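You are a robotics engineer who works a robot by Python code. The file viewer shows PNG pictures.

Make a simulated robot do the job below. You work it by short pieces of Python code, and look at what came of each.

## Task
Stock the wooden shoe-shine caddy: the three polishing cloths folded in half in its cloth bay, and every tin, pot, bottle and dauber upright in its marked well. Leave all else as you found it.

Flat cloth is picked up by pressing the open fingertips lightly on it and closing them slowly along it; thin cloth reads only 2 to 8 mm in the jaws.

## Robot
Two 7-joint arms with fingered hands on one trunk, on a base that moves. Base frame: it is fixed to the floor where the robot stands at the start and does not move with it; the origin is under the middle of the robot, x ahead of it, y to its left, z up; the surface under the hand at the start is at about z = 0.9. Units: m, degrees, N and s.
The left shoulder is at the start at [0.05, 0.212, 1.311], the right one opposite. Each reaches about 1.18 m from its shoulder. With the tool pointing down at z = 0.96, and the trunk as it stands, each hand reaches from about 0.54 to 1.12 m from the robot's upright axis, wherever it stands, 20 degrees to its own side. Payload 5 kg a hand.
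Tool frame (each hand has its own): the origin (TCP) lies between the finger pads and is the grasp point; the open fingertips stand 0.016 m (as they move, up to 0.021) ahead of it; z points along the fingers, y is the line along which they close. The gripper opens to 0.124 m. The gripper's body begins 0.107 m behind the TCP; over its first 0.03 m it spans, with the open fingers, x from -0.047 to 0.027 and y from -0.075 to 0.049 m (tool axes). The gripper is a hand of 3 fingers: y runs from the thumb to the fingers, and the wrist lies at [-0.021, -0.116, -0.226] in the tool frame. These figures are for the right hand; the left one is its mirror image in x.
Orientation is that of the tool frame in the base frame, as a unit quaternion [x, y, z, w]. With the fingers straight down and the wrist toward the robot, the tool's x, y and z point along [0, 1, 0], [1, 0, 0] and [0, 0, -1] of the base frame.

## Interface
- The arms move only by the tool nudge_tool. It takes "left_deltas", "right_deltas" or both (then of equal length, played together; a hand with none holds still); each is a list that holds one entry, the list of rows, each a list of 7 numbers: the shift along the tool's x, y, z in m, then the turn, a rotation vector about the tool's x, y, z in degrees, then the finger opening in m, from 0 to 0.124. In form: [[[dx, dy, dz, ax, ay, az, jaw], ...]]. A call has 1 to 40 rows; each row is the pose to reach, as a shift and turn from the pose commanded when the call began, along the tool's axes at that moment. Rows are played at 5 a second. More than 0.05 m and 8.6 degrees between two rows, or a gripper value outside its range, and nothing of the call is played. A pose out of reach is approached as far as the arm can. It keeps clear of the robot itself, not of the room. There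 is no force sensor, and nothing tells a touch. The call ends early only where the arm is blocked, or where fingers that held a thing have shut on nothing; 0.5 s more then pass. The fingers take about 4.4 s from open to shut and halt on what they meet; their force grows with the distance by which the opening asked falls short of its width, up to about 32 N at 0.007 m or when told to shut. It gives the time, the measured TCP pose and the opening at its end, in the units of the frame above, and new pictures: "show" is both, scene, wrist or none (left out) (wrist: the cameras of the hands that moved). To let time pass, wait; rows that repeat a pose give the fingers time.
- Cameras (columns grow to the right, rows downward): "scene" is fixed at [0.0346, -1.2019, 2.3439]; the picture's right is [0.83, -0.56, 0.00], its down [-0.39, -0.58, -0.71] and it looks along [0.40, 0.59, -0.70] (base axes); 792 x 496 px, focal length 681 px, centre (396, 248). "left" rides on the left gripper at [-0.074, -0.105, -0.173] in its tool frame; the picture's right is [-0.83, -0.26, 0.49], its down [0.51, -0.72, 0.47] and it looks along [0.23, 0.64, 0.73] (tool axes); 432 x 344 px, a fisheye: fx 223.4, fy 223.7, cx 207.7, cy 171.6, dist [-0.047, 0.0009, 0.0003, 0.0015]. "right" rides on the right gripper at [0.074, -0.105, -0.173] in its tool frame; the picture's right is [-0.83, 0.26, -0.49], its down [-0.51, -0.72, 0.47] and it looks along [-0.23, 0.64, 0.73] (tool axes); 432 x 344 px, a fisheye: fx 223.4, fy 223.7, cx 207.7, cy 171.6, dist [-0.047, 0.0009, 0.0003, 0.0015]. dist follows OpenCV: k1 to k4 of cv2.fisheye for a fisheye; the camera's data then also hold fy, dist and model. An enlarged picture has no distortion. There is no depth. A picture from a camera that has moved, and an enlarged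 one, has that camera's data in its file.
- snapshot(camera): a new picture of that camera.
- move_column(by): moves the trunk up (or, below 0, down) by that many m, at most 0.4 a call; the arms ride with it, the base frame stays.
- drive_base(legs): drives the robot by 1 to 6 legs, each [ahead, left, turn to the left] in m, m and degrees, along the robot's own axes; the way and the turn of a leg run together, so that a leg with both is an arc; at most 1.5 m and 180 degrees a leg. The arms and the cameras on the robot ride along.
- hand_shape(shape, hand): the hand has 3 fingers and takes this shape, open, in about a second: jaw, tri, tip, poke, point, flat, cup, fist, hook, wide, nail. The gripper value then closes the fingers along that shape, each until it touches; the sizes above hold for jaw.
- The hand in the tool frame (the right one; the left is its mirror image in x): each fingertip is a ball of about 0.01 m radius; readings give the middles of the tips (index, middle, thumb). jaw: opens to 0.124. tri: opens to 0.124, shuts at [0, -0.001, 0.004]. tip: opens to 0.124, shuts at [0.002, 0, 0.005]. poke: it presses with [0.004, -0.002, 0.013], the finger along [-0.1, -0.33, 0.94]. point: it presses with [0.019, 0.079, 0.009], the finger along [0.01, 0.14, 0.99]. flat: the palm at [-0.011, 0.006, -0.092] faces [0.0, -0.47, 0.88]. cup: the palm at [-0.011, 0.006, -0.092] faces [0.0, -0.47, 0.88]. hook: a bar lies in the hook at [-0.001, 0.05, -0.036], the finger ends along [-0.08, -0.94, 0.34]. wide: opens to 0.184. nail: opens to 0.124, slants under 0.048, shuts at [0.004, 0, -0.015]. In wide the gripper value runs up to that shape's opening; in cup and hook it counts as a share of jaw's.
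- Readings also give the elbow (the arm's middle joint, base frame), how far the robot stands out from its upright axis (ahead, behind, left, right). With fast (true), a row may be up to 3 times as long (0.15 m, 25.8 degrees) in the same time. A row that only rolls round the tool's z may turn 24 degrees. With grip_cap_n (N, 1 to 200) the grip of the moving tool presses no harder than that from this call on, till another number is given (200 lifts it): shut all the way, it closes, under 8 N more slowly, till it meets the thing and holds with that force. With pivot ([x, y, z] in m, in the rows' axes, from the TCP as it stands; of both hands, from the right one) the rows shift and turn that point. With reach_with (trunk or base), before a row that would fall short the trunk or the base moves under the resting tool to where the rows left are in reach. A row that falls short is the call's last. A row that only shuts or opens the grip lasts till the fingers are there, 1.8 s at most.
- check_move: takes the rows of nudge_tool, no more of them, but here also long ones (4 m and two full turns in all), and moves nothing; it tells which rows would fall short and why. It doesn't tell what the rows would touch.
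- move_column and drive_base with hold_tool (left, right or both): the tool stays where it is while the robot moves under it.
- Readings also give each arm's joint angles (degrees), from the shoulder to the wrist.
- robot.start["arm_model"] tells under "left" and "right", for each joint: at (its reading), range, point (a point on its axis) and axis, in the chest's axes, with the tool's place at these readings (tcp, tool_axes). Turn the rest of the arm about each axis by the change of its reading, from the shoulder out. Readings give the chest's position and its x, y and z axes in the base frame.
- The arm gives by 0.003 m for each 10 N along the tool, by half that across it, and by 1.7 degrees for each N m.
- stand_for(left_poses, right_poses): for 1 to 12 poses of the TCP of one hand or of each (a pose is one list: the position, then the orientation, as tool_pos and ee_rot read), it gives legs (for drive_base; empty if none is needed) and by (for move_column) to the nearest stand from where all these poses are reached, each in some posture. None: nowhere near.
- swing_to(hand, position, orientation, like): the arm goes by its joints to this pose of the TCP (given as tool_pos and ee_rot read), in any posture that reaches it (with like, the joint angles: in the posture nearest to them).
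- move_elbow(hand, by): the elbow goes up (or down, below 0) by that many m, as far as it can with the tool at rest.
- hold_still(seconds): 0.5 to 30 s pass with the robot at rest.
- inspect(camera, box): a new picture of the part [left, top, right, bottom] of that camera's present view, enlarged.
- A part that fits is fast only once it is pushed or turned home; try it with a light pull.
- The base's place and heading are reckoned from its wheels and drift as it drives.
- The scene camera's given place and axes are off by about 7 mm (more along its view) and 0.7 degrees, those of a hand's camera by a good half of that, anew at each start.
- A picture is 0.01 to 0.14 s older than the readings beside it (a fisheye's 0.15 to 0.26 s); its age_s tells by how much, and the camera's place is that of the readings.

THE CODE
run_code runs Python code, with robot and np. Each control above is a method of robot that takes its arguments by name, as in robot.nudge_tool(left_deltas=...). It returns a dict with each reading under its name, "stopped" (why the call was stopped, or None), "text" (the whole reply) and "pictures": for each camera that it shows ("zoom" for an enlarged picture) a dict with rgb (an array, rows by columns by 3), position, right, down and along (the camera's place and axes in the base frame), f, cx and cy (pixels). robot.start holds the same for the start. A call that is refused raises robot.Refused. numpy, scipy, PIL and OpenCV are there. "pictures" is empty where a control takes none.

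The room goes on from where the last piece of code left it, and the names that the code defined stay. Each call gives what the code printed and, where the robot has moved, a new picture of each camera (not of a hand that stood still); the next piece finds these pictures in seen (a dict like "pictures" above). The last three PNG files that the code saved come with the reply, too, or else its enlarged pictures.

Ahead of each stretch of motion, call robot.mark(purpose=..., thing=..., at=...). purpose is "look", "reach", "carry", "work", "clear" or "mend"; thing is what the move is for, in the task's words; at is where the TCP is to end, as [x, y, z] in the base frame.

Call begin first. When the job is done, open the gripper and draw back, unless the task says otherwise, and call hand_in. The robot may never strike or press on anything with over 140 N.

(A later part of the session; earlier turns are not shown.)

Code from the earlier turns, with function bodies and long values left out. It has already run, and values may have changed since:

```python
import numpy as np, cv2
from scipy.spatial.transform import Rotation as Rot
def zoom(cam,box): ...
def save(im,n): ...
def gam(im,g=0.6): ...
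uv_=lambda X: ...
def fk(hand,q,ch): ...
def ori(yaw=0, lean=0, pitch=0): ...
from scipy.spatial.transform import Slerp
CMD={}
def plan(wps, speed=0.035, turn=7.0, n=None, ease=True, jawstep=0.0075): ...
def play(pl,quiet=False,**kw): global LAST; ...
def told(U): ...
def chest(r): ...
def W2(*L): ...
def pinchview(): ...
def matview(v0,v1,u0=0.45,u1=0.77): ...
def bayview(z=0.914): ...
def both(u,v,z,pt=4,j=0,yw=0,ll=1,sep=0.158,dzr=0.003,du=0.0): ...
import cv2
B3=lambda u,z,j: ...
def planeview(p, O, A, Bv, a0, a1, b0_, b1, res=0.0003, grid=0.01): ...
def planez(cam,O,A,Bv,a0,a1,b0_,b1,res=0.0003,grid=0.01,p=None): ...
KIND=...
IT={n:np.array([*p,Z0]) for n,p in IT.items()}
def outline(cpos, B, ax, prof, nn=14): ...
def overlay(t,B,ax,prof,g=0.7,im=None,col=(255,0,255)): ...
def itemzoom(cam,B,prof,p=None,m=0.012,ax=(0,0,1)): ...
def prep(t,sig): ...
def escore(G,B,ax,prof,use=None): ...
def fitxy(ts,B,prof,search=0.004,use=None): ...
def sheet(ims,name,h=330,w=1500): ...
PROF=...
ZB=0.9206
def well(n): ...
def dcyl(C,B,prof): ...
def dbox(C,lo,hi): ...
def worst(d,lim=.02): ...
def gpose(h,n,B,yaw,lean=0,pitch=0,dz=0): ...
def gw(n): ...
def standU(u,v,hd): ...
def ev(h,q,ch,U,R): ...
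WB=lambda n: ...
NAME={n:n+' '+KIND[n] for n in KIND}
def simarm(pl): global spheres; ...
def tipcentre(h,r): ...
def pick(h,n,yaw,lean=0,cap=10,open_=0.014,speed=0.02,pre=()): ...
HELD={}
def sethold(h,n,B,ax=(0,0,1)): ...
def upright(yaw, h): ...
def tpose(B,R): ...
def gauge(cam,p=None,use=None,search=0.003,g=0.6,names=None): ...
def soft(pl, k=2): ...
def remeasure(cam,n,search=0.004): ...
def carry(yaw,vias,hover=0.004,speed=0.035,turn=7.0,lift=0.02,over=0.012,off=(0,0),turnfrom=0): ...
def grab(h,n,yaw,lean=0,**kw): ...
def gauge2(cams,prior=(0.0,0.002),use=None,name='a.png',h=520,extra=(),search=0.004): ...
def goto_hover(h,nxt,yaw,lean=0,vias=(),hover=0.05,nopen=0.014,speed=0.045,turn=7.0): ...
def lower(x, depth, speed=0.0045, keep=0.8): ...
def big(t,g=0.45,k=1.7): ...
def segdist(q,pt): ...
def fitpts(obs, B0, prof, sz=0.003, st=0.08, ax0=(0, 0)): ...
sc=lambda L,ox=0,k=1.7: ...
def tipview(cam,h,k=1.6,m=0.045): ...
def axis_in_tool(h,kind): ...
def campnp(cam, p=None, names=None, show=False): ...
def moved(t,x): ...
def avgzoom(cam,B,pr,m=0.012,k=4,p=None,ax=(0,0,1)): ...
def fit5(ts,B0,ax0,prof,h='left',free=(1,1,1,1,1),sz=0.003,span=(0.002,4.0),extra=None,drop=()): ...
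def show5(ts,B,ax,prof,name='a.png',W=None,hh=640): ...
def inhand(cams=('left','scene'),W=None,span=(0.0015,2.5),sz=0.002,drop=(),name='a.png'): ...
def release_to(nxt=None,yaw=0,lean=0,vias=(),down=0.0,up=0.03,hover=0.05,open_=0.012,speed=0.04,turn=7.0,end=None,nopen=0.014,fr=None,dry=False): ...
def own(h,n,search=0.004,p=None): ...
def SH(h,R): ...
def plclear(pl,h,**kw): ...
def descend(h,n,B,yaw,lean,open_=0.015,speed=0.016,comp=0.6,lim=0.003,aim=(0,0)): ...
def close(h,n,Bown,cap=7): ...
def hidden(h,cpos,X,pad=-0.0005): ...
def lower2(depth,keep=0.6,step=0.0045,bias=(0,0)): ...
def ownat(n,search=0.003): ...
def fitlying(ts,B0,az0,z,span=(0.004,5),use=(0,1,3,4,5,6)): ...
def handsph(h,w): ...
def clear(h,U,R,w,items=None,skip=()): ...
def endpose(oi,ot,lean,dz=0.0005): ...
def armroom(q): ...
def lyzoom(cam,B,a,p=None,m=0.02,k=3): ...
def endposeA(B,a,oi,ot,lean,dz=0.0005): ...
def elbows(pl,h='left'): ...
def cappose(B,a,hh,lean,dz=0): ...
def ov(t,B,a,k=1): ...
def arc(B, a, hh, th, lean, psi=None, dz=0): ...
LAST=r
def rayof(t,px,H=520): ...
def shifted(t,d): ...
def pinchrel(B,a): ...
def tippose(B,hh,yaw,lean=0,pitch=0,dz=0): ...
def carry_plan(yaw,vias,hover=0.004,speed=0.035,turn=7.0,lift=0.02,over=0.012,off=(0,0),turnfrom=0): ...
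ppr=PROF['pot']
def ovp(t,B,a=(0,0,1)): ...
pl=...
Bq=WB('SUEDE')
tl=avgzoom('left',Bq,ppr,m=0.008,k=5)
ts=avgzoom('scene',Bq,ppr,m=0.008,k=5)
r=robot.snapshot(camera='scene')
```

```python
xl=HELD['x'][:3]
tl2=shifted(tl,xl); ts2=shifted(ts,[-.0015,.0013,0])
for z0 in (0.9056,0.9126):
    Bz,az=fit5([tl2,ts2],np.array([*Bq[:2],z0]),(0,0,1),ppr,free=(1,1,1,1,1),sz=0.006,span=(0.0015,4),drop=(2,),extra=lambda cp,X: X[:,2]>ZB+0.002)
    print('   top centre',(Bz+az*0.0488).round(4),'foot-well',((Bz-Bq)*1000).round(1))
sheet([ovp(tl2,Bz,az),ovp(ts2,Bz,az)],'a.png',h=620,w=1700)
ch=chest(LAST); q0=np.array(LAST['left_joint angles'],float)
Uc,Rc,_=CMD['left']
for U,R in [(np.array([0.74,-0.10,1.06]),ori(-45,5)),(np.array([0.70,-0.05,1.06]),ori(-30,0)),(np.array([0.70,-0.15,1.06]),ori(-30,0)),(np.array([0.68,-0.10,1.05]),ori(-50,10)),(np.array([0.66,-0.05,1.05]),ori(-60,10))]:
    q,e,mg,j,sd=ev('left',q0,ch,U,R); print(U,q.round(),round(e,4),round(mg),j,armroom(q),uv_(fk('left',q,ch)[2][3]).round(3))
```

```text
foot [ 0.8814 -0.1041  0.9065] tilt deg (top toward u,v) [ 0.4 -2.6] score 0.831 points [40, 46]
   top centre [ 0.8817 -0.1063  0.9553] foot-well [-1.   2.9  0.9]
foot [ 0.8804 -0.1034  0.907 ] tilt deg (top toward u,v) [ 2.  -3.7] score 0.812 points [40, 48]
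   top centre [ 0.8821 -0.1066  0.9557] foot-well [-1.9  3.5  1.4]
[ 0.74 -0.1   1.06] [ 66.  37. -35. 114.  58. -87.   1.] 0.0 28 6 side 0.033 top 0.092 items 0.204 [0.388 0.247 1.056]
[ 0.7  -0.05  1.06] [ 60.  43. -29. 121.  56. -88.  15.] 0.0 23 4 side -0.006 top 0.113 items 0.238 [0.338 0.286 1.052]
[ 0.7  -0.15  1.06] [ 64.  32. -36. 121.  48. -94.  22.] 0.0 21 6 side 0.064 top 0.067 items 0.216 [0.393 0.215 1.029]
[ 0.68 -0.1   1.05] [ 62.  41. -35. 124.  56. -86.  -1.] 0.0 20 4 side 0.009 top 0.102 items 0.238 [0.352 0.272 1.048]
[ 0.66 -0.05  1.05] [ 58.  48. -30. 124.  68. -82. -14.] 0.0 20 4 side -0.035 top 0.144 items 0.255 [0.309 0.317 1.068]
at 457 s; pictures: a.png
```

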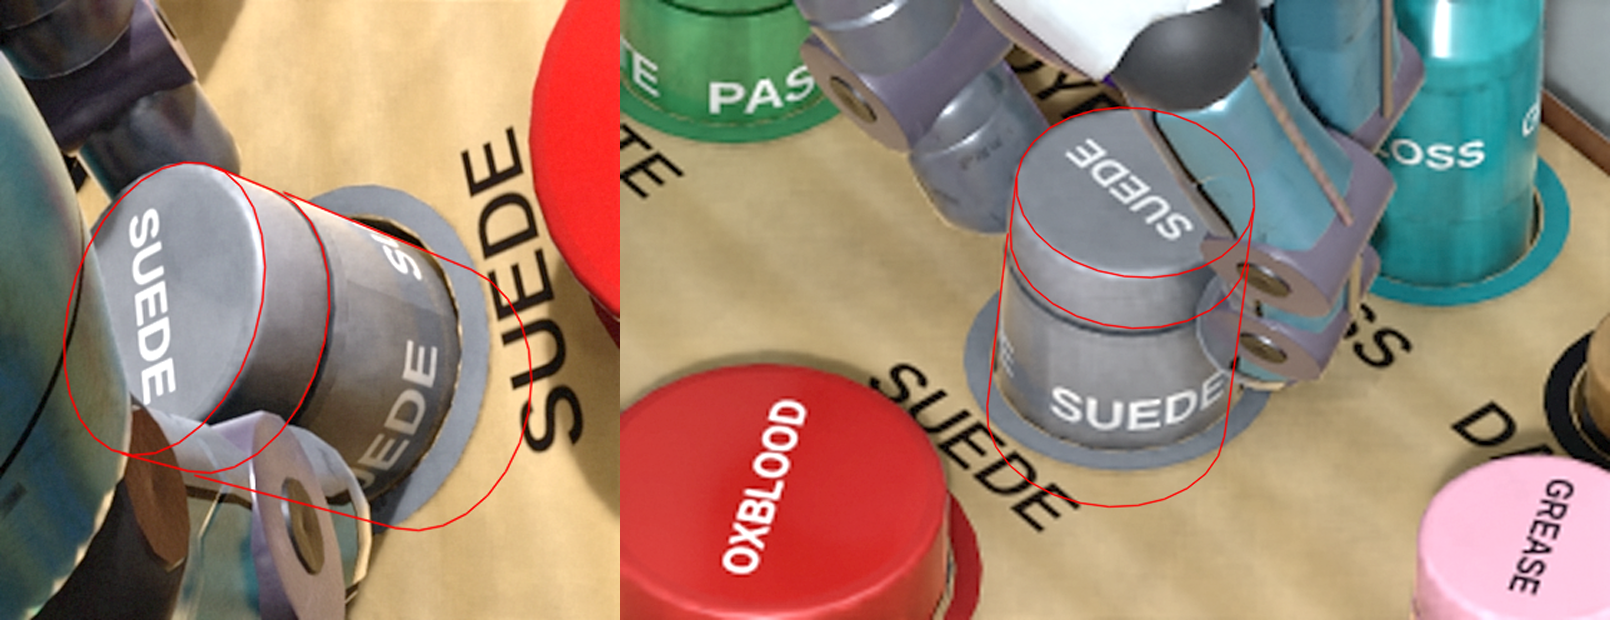

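```python
Uc,Rc,_=CMD['left']; IT['SUEDE']=WB('SUEDE')
def retreat(Ue,Re):
    sl=Slerp([0,1],Rot.from_matrix([Rc,Re])); sv=list(CMD['left']); CMD['left']=[Uc,Rc,0.046]
    wp=[(Uc+[-0.002,0,0.035],Rc,0.050),(Uc+[-0.02,-0.008,0.07],sl(.1).as_matrix(),0.055),((Uc+Ue)/2*[1,1,0]+[0,-0.01,1.04],sl(.55).as_matrix(),0.068),(Ue,Re,0.08)]
    p=soft(plan({'left':wp},speed=0.04,jawstep=0.0054),1); CMD['left']=sv; return p
for Ue,Re in [(np.array([0.66,-0.20,1.04]),ori(-20,0)),(np.array([0.67,-0.21,1.04]),ori(-30,0))]:
    p2=retreat(Ue,Re); pl={'left':[(Uc,Rc,0.039),(Uc,Rc,0.046)]+p2['left']}
    print(simarm(pl),plclear(p2,'left'),len(pl['left']),elbows(pl)[:,1].max(),elbows(pl)[-1])
for U,R,w in pl['left'][1:8]: print(U.round(3),round(w,3),worst(clear('left',U+xl,R,w),0.02))
```

```text
rows 16 {('l', 'top'): (0.042, 'elbow', 15)} {'left': [61.0, 27.0, -41.0, 128.0, 36.0, -101.0, 36.0]}
  near: [(0.0051, 'SUEDE', 'ttip', 0)]
True True 16 0.20096408211569286 [0.39562626 0.17564834 1.00098856]
  rows 14 {('l', 'top'): (0.047, 'elbow', 12)} {'left': [63.0, 28.0, -41.0, 125.0, 42.0, -96.0, 27.0]}
  near: [(0.0057, 'SUEDE', 'ttip', 0)]
True True 14 0.19835573598913384 [0.40097212 0.18070379 1.00988292]
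[ 0.888 -0.108  0.949] 0.046 [(0.0036, 'SUEDE', 'ttip'), (0.011, 'block', 'tip'), (0.0179, 'GREASE', 'mid')]
[ 0.888 -0.108  0.964] 0.048 [(0.0055, 'SUEDE', 'ttip')]
[ 0.884 -0.108  0.991] 0.051 []
[ 0.867 -0.116  1.019] 0.055 []
[ 0.846 -0.129  1.029] 0.059 []
[ 0.821 -0.145  1.036] 0.063 []
[ 0.795 -0.161  1.039] 0.066 []
at 457 s; pictures: none, as the robot has not moved
```

```python
robot.mark(purpose='clear',thing=NAME['SUEDE'],at=told(Ue))
r=play({'left':[(Uc,Rc,0.040),(Uc,Rc,0.047)]},quiet=True); print(r['left_width'],r['stopped'])
if not r['stopped'] and r['left_width']>0.041:
    r=play(p2); HELD.clear()
    def avg(cam,box,k=4):
        return np.mean([zoom(cam,box)['rgb'] for _ in range(k)],0).astype(np.uint8)
    save(big({'rgb':avg('scene',[350,185,475,295])},k=2.0),'a.png'); save(big({'rgb':avg('scene',[285,150,405,240])},k=1.8),'b.png')
```

```text
0.0475 None
t 461.4 chest [0.1201, -0.2409, 1.3166]
left U [ 0.6709 -0.2096  1.0403] err mm [0.9 0.4 0.3] deg [ 0.1 -0.1 -0.1] w 0.078 q [62.4, 27.2, -40.1, 124.5, 41.5, -96.0, 26.7] elbow [0.4   0.177 1.006]
   tips [[-0.0002, 0.0499, 0.0046], [0.0133, -0.0042, -0.0563], [0.0002, -0.0503, 0.004]] z [1.0258, 1.0866, 1.0262]
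at 461 s; pictures: scene, left, a.png, b.png
```

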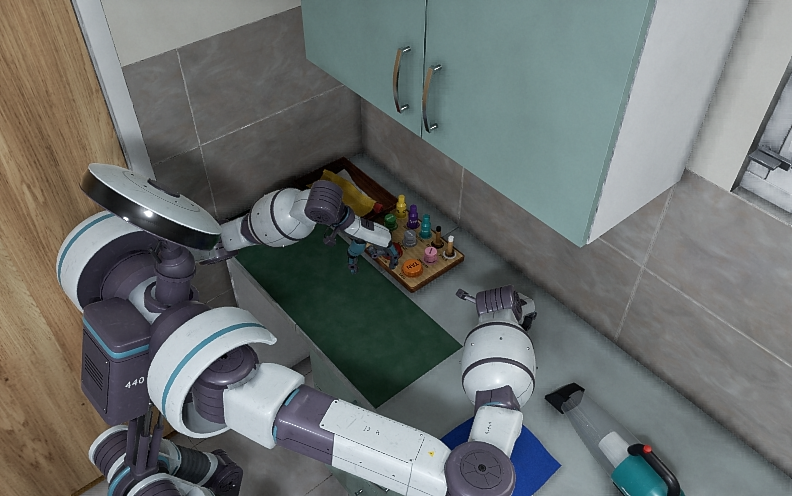

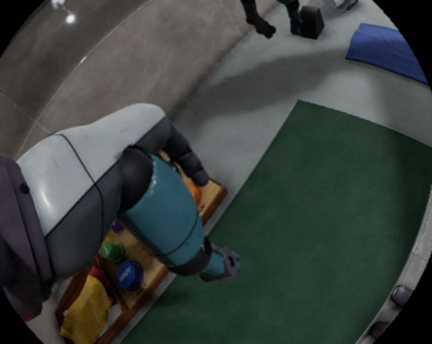

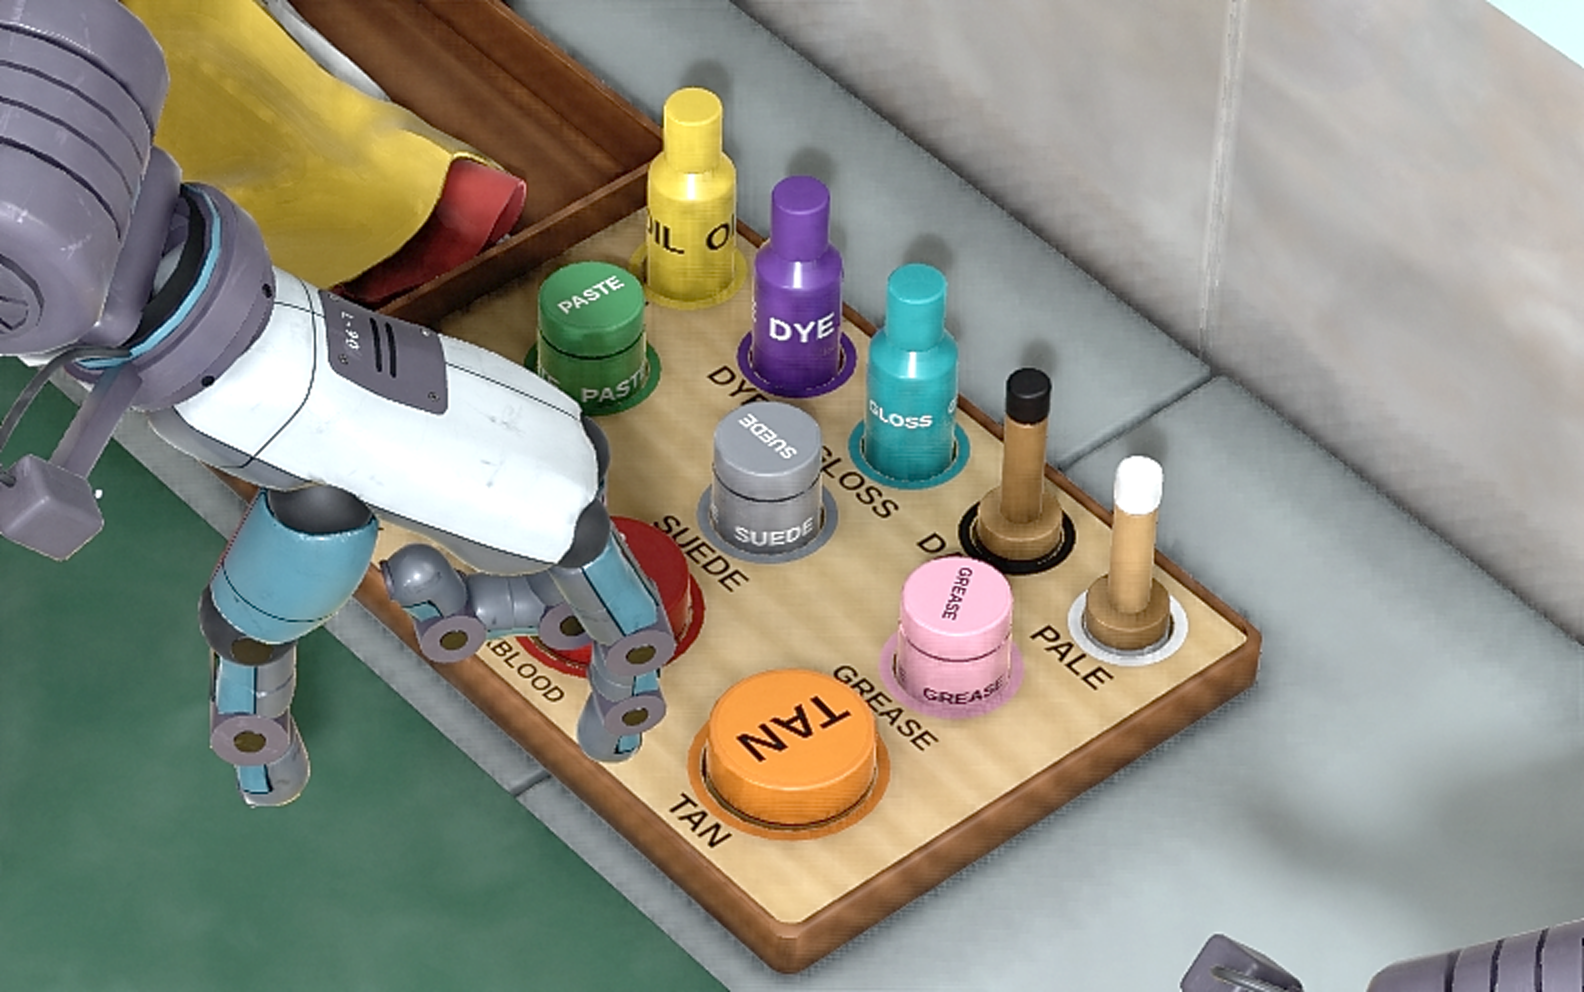

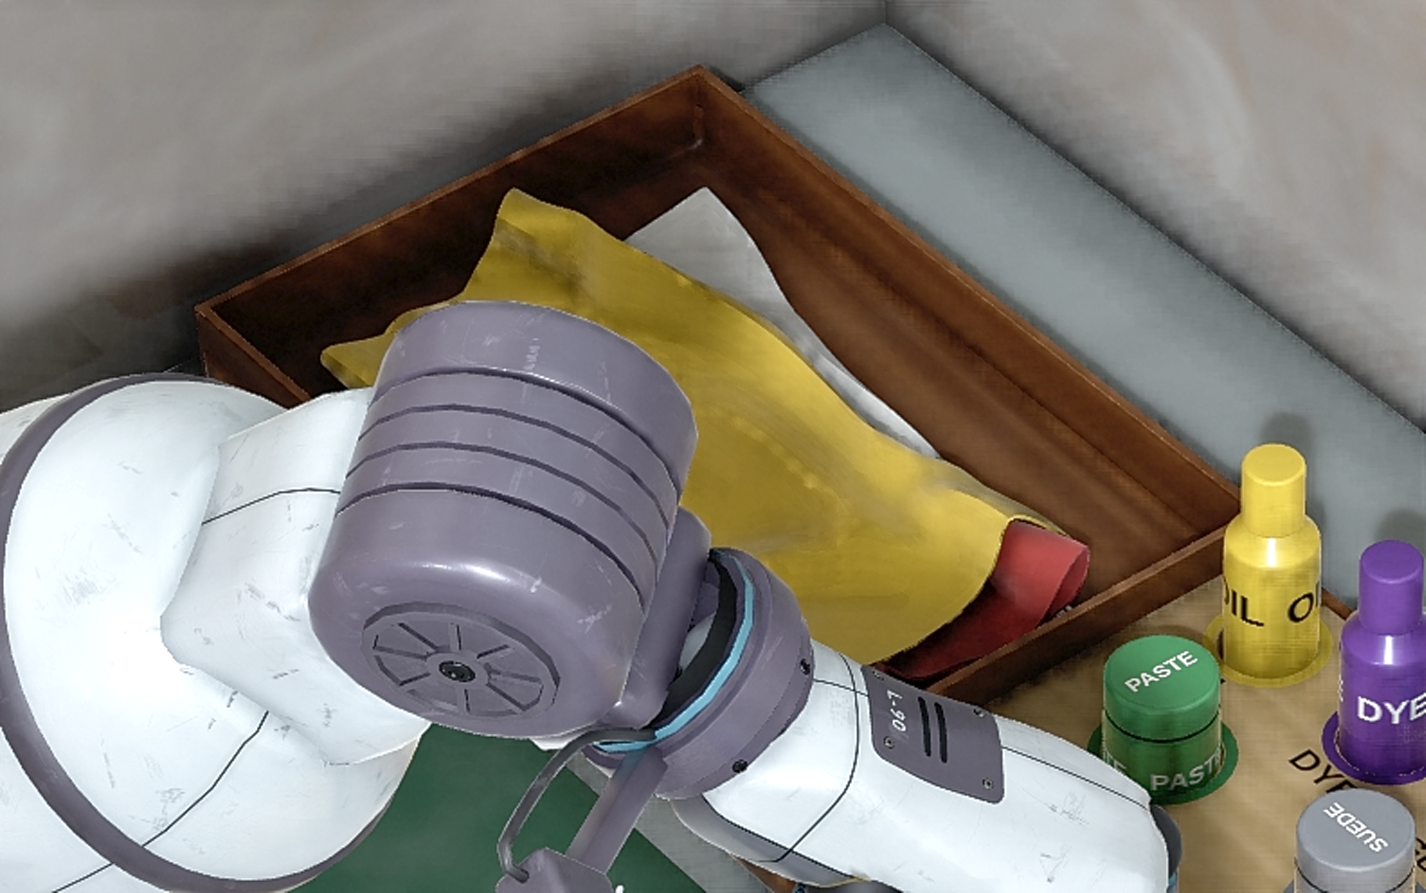

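```python
for n in ('SUEDE','OIL'):
    p_=PROF[KIND[n]]; t=avgzoom('scene',WB(n),p_); print(n,end=' '); fit5([shifted(t,[-.0012,.0012,0])],WB(n),(0,0,1),p_,free=(1,1,0,1,1),drop=(2,),extra=lambda cp,X: X[:,2]>ZB+0.002)
save(big({'rgb':avg('left',[30,190,190,344])},k=2.0),'a.png')
now=np.mean([robot.snapshot(camera='scene')['pictures']['scene']['rgb'] for _ in range(3)],0).astype(np.uint8)
st=robot.start['pictures']['scene']['rgb']
save(cv2.resize(np.vstack([gam(st,0.7),gam(now,0.7)]),None,fx=1.6,fy=1.6,interpolation=cv2.INTER_CUBIC),'b.png')
```

```text
SUEDE foot [ 0.8814 -0.1042  0.9056] tilt deg (top toward u,v) [ 0.3 -0.6] score 0.964 points [73]
OIL foot [0.9443 0.0074 0.9057] tilt deg (top toward u,v) [-2.2 -1.8] score 0.962 points [105]
at 461 s; pictures: a.png, b.png
```

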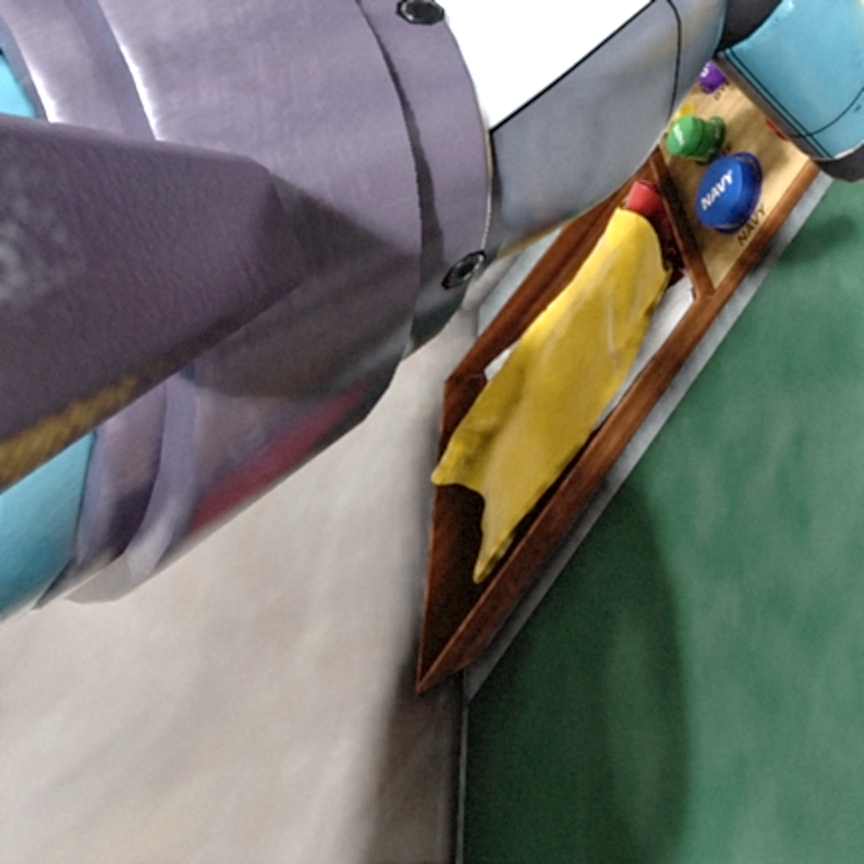

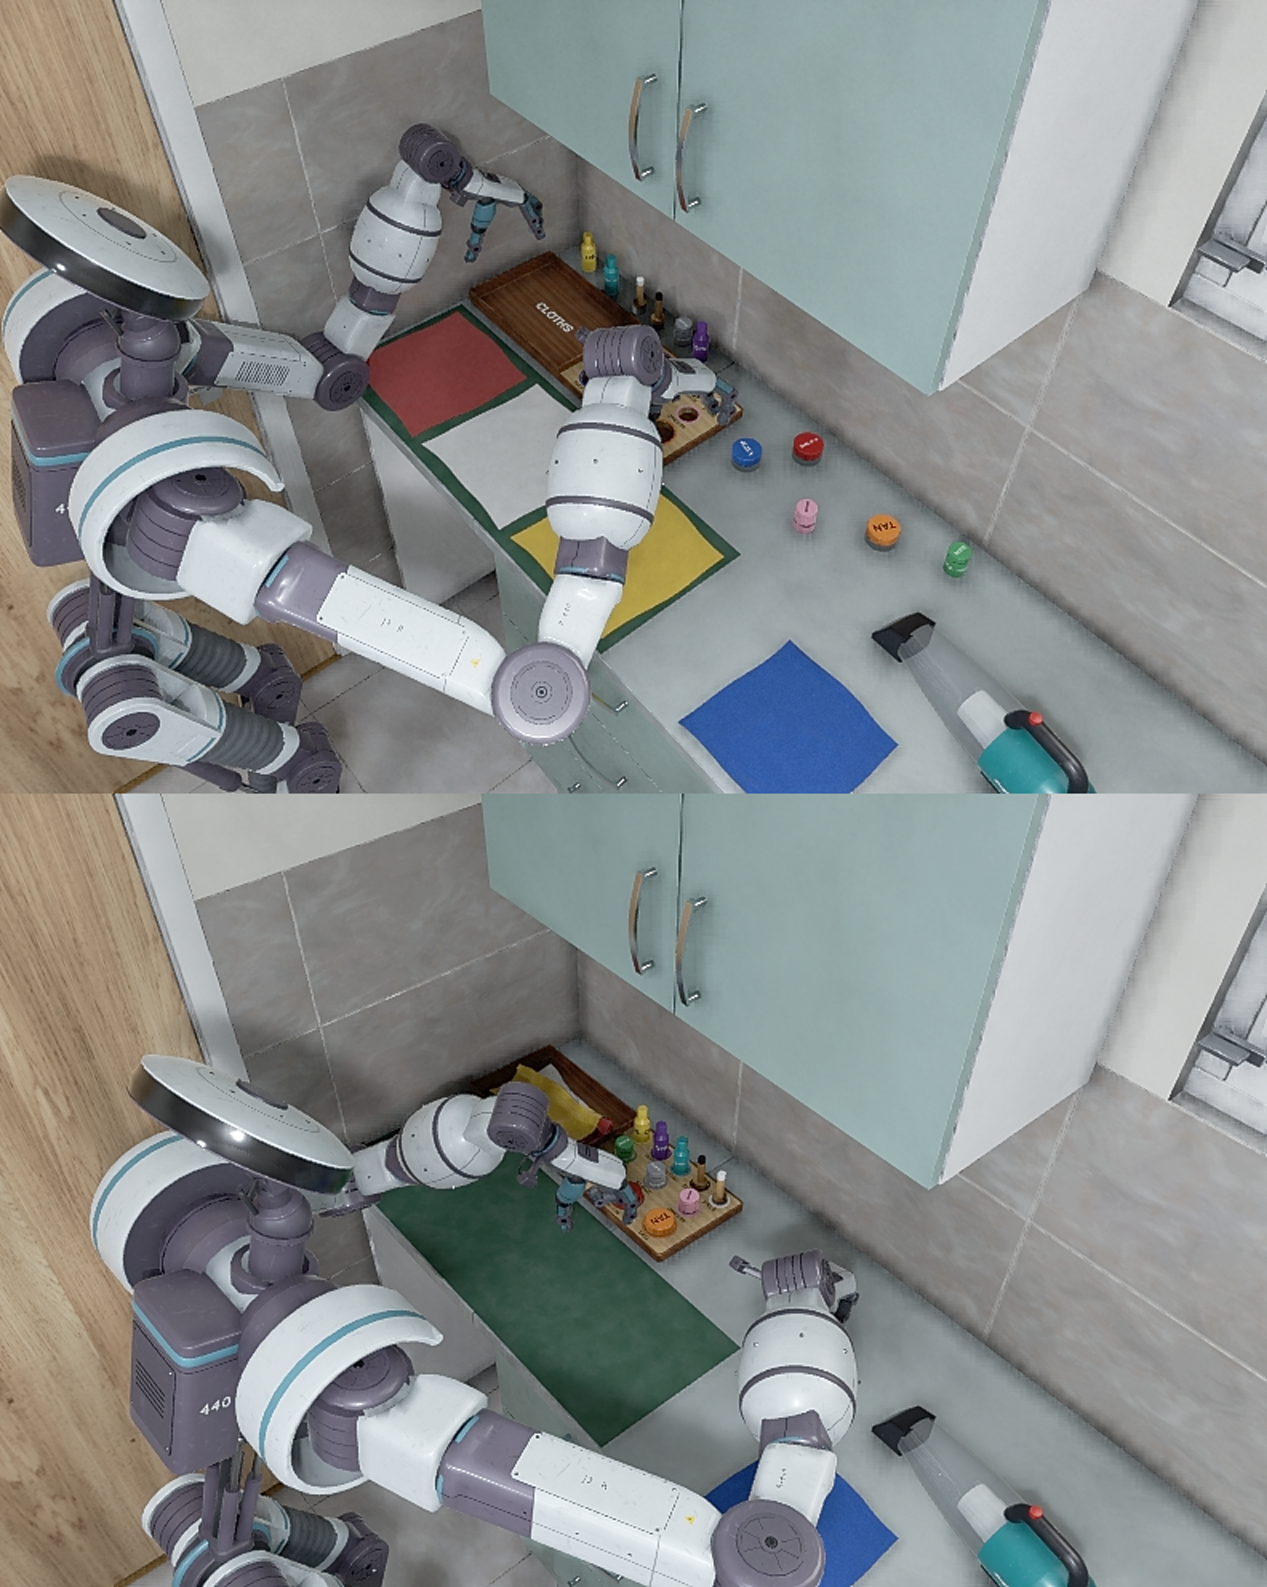

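Request:
hand_in()

```text
Handed in.
```

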